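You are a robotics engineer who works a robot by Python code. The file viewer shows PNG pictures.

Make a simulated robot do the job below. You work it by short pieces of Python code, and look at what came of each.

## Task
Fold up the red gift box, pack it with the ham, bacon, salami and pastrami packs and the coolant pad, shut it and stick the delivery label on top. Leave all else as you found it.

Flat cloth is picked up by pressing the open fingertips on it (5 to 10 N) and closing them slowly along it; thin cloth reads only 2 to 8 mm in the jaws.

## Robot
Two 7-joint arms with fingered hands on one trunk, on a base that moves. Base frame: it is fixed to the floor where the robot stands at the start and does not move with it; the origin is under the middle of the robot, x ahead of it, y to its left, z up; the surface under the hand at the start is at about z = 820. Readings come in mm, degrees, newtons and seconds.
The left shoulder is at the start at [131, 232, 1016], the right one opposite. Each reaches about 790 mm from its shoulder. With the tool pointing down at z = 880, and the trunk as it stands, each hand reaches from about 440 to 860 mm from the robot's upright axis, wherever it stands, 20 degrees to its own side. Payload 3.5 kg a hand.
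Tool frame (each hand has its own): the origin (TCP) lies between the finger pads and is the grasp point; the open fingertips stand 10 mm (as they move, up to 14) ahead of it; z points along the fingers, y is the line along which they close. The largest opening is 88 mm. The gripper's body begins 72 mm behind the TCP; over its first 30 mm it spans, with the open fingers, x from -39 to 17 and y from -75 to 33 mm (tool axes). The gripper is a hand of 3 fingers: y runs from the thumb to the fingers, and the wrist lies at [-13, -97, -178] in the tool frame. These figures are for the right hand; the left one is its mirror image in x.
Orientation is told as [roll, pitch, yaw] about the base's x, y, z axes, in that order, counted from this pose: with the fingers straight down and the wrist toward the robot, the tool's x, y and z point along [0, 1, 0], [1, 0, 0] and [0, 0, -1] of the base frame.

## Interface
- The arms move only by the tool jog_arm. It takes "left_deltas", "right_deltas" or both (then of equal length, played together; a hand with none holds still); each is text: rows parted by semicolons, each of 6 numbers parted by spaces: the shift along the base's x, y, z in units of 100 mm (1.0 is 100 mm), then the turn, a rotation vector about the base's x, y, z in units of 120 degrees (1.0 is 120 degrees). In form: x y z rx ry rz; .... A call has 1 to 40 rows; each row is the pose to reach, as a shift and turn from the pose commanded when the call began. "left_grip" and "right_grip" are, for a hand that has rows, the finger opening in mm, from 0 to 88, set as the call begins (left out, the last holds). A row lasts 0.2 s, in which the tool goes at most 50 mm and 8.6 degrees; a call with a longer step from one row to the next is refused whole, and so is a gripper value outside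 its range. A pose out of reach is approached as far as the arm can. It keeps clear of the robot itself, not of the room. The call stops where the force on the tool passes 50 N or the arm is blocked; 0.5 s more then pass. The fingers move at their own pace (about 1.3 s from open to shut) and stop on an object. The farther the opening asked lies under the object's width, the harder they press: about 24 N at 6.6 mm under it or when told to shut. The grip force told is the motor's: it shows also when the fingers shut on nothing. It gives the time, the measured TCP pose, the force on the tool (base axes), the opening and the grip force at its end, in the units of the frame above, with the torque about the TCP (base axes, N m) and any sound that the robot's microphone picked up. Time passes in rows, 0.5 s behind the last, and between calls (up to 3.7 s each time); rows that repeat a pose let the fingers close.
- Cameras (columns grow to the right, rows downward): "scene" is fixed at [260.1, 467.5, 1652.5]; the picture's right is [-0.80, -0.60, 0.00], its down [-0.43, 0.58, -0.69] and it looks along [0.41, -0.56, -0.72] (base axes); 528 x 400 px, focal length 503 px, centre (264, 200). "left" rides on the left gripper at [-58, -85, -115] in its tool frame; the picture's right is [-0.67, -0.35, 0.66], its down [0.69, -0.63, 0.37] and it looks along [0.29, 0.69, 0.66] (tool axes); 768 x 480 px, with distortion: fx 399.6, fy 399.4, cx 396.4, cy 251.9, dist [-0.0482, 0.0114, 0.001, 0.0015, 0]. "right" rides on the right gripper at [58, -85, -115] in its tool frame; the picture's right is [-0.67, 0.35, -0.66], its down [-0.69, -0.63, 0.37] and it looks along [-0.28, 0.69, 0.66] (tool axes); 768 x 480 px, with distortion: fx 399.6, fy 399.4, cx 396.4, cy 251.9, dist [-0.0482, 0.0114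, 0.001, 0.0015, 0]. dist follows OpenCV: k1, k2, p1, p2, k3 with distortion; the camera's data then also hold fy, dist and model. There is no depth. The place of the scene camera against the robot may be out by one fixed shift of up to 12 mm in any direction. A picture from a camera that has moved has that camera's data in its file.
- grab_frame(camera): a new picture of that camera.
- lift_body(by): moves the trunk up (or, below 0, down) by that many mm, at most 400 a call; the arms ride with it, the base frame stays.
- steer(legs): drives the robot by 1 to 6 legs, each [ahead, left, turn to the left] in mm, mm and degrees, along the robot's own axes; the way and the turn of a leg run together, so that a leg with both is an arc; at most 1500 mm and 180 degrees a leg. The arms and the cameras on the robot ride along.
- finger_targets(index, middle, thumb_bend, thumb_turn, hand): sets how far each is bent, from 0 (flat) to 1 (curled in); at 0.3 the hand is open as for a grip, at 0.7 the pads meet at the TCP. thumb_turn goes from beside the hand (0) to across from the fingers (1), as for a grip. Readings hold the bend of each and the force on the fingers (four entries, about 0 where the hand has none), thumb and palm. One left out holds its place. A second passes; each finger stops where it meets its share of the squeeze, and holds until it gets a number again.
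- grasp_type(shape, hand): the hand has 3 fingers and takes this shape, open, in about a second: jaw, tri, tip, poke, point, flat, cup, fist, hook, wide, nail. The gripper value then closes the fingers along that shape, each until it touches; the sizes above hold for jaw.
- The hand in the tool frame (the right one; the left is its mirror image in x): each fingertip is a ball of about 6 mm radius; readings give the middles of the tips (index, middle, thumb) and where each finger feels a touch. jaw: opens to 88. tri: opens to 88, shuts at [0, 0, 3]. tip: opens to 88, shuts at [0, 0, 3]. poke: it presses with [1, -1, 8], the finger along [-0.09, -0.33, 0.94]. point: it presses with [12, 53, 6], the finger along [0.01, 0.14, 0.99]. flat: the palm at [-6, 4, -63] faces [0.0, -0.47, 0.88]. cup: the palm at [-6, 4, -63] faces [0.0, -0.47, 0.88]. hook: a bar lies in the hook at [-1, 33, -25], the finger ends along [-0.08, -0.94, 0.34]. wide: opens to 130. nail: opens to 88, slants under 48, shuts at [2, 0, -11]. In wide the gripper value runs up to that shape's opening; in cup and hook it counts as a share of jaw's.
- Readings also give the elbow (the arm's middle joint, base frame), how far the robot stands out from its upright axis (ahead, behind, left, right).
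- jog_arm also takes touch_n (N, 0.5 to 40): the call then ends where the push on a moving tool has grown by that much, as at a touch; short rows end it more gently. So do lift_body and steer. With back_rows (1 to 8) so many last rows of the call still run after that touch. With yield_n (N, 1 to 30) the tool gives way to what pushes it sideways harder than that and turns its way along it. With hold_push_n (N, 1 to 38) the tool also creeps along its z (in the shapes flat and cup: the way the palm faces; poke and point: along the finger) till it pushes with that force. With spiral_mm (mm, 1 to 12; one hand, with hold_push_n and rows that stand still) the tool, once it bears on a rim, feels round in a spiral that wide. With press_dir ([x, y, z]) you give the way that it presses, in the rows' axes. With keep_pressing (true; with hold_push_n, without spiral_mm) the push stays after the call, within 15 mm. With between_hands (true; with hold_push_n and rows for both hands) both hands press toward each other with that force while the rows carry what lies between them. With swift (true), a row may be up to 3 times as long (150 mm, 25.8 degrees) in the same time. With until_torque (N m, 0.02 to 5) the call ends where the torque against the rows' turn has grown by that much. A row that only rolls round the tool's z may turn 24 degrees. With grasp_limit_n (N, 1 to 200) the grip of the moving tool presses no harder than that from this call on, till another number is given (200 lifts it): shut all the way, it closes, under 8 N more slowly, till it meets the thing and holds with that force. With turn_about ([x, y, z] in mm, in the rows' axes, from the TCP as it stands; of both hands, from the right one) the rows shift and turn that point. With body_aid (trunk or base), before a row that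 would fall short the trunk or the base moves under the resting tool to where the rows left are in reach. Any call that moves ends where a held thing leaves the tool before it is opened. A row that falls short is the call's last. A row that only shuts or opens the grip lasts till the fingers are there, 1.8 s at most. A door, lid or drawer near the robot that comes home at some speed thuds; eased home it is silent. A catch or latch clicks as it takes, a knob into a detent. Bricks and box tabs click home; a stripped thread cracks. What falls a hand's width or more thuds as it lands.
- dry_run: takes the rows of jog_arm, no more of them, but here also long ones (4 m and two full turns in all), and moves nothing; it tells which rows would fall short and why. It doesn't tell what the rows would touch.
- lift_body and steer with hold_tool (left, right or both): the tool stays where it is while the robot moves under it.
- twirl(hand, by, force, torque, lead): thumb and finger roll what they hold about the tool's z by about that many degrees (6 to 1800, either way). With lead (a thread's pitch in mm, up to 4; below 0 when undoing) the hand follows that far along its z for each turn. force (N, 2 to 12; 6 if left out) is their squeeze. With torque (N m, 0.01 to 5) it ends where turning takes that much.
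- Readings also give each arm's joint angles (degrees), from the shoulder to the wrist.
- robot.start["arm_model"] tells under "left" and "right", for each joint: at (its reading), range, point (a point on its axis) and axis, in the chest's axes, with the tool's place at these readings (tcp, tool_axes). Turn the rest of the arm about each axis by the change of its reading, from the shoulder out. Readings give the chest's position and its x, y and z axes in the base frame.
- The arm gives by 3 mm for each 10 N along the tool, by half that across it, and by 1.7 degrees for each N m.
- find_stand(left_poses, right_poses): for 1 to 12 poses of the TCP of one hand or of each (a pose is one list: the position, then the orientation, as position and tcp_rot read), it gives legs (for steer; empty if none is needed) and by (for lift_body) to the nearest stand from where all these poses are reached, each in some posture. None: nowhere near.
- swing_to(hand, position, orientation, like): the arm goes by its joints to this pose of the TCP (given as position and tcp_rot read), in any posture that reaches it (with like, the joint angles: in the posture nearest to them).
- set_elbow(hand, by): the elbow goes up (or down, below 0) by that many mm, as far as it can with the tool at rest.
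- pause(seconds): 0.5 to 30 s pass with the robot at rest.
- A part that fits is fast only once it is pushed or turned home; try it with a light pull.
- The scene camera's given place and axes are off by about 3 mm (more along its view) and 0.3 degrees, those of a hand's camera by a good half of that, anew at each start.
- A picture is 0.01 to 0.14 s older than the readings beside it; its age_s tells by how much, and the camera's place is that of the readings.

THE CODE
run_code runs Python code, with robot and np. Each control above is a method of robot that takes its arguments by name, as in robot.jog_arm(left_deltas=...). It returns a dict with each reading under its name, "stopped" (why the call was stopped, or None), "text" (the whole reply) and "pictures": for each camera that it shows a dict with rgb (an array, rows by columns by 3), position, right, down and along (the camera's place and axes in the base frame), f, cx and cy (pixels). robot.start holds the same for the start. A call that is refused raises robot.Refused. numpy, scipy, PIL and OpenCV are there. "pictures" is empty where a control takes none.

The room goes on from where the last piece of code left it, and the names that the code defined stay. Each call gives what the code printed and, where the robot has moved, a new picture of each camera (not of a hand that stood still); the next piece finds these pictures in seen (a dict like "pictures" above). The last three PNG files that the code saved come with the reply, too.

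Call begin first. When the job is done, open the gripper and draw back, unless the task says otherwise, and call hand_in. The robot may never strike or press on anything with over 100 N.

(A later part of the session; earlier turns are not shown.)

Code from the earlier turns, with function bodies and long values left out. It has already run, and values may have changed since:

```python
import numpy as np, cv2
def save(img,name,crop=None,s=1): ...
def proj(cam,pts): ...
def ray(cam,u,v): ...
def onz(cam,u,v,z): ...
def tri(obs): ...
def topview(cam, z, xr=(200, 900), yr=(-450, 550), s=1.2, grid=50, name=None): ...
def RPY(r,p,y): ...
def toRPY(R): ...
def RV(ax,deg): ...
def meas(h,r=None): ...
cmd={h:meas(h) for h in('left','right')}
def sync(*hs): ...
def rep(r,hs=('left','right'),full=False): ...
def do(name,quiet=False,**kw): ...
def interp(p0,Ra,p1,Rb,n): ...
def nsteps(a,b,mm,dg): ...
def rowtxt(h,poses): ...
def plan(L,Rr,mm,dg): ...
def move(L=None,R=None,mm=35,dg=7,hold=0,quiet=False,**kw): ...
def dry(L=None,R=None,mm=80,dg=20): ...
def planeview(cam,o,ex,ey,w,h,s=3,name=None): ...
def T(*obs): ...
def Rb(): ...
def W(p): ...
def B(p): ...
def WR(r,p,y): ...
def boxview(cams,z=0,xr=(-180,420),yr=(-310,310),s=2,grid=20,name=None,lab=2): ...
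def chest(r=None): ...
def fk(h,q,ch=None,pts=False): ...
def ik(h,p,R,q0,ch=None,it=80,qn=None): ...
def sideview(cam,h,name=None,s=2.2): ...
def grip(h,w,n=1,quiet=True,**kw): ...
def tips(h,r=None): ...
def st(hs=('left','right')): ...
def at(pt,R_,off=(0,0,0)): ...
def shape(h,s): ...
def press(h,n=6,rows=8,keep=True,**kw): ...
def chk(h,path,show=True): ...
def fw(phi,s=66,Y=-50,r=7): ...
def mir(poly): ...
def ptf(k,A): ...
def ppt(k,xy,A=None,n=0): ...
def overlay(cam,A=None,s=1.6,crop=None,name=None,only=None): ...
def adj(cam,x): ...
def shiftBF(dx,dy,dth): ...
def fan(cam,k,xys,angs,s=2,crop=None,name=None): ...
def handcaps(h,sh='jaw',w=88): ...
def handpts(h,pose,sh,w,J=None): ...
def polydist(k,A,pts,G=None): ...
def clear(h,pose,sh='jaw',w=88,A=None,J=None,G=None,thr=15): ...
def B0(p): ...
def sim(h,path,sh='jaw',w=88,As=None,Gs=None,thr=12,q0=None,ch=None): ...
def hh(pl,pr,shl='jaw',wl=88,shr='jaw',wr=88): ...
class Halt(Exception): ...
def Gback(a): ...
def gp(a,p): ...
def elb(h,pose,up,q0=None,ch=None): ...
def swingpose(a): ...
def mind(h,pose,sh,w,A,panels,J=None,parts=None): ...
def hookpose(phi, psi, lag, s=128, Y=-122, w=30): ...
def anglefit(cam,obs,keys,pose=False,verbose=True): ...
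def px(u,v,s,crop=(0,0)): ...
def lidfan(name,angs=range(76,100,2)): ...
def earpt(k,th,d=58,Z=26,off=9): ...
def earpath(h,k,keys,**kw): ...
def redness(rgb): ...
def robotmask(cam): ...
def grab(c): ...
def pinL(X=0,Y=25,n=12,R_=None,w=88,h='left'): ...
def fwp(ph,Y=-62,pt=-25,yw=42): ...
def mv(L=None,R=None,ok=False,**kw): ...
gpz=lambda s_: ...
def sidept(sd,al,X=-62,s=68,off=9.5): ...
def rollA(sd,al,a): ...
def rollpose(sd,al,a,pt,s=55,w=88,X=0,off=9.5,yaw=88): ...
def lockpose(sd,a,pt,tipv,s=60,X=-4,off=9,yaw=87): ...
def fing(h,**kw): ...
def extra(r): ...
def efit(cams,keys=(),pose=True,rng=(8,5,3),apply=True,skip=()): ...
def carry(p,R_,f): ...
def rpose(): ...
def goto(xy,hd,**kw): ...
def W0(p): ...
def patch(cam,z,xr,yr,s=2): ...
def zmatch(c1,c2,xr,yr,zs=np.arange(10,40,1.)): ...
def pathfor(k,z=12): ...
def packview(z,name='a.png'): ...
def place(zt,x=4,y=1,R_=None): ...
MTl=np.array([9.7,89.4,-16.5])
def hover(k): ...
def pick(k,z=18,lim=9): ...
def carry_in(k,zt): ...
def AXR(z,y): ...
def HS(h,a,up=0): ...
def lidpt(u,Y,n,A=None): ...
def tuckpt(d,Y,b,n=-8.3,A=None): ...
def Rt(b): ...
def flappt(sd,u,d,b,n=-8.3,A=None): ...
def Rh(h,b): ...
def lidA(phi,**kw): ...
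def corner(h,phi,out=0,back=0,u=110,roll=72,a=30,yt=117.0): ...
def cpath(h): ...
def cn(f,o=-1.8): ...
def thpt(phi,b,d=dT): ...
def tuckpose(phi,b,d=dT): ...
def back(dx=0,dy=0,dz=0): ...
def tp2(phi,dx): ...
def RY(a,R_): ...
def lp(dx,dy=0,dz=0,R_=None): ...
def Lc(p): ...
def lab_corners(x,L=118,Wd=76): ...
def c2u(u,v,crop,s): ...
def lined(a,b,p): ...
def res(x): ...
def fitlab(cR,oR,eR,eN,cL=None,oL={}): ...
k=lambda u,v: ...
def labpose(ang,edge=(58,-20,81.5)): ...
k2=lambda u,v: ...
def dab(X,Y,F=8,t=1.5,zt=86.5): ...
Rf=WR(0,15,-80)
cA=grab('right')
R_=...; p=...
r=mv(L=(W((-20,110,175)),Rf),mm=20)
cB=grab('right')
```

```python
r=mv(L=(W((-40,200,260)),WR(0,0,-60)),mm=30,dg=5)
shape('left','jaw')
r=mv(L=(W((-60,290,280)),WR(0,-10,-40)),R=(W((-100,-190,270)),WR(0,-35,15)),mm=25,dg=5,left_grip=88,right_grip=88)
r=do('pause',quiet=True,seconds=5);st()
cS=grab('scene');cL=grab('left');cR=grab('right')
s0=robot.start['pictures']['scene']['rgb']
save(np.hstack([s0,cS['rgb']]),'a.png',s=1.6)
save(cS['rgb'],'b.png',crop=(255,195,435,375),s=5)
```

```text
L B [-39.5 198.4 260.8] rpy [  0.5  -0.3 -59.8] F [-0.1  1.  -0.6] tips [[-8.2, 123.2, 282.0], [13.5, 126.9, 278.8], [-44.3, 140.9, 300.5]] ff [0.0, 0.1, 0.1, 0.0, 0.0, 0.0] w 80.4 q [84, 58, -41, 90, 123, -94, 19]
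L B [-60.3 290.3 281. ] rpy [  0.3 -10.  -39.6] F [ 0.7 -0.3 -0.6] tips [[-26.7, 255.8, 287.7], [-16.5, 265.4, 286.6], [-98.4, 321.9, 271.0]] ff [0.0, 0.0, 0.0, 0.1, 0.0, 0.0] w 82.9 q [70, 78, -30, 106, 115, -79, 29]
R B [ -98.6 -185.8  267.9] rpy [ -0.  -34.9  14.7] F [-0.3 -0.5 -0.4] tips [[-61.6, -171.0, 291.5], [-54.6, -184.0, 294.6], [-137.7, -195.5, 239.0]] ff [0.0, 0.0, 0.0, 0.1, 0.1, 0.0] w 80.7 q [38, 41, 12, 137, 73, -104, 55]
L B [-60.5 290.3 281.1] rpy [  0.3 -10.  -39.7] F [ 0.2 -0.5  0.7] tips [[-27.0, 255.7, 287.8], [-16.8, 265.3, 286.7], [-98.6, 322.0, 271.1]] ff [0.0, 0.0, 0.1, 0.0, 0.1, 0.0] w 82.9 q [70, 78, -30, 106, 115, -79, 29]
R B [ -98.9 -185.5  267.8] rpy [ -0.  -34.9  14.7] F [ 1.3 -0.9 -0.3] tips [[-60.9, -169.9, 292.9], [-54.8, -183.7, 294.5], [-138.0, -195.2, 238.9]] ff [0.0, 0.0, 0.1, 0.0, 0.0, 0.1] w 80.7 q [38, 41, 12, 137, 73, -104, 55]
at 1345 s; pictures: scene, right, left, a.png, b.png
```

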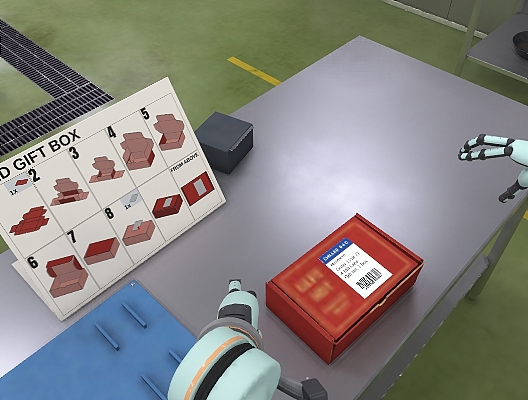

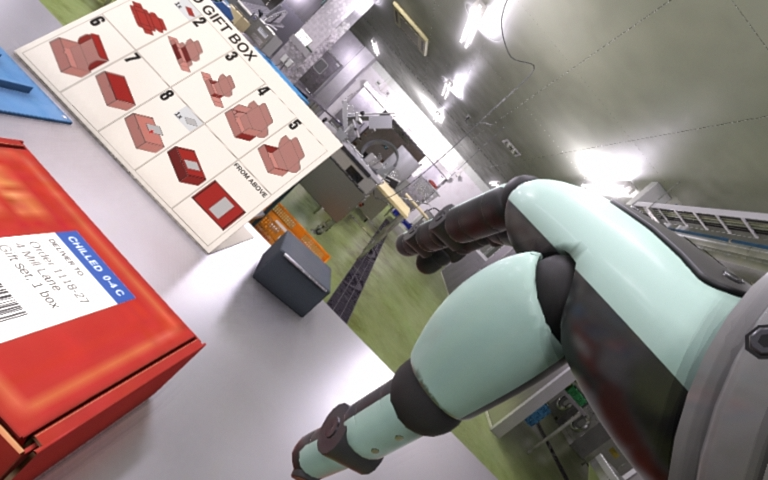

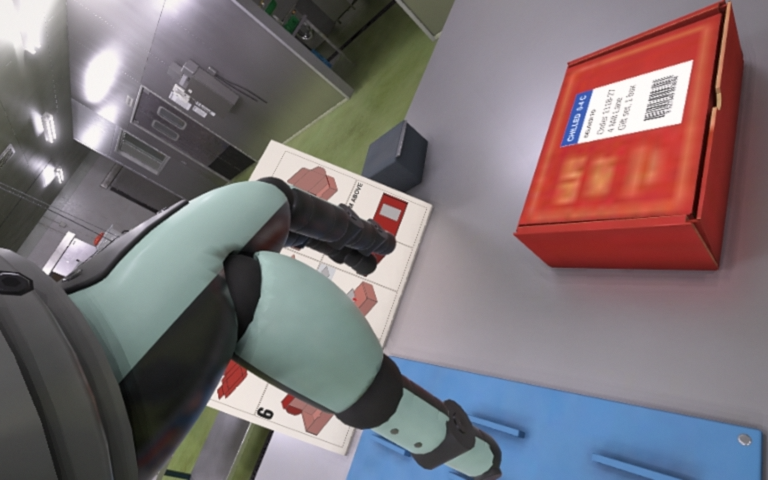

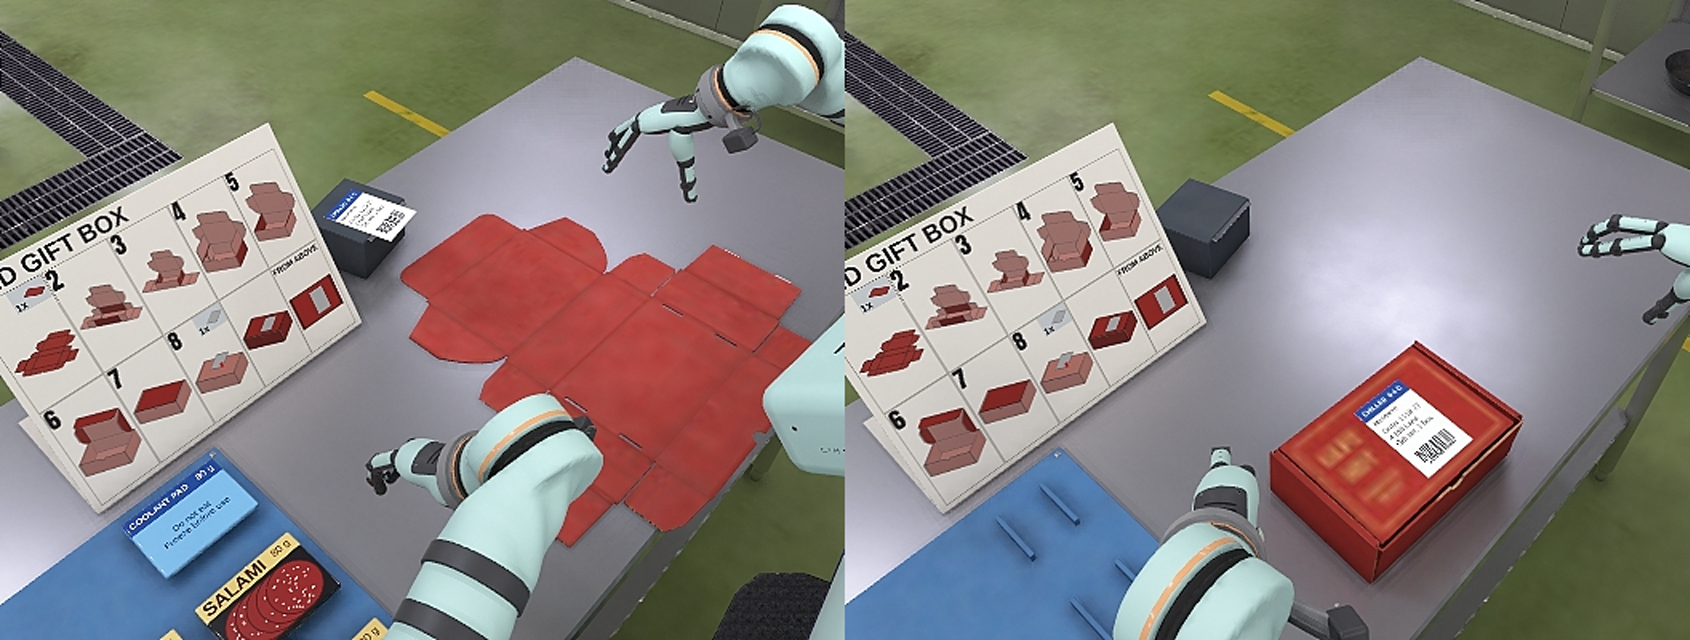

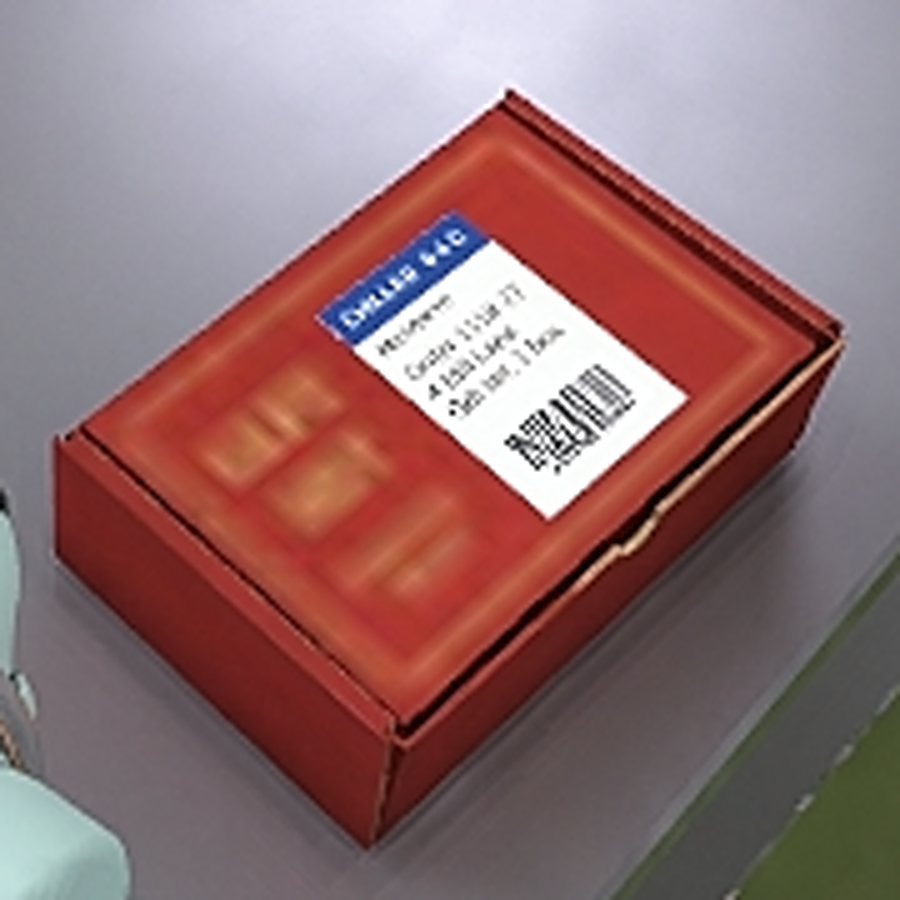

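Request:
hand_in()

```text
Handed in.
```

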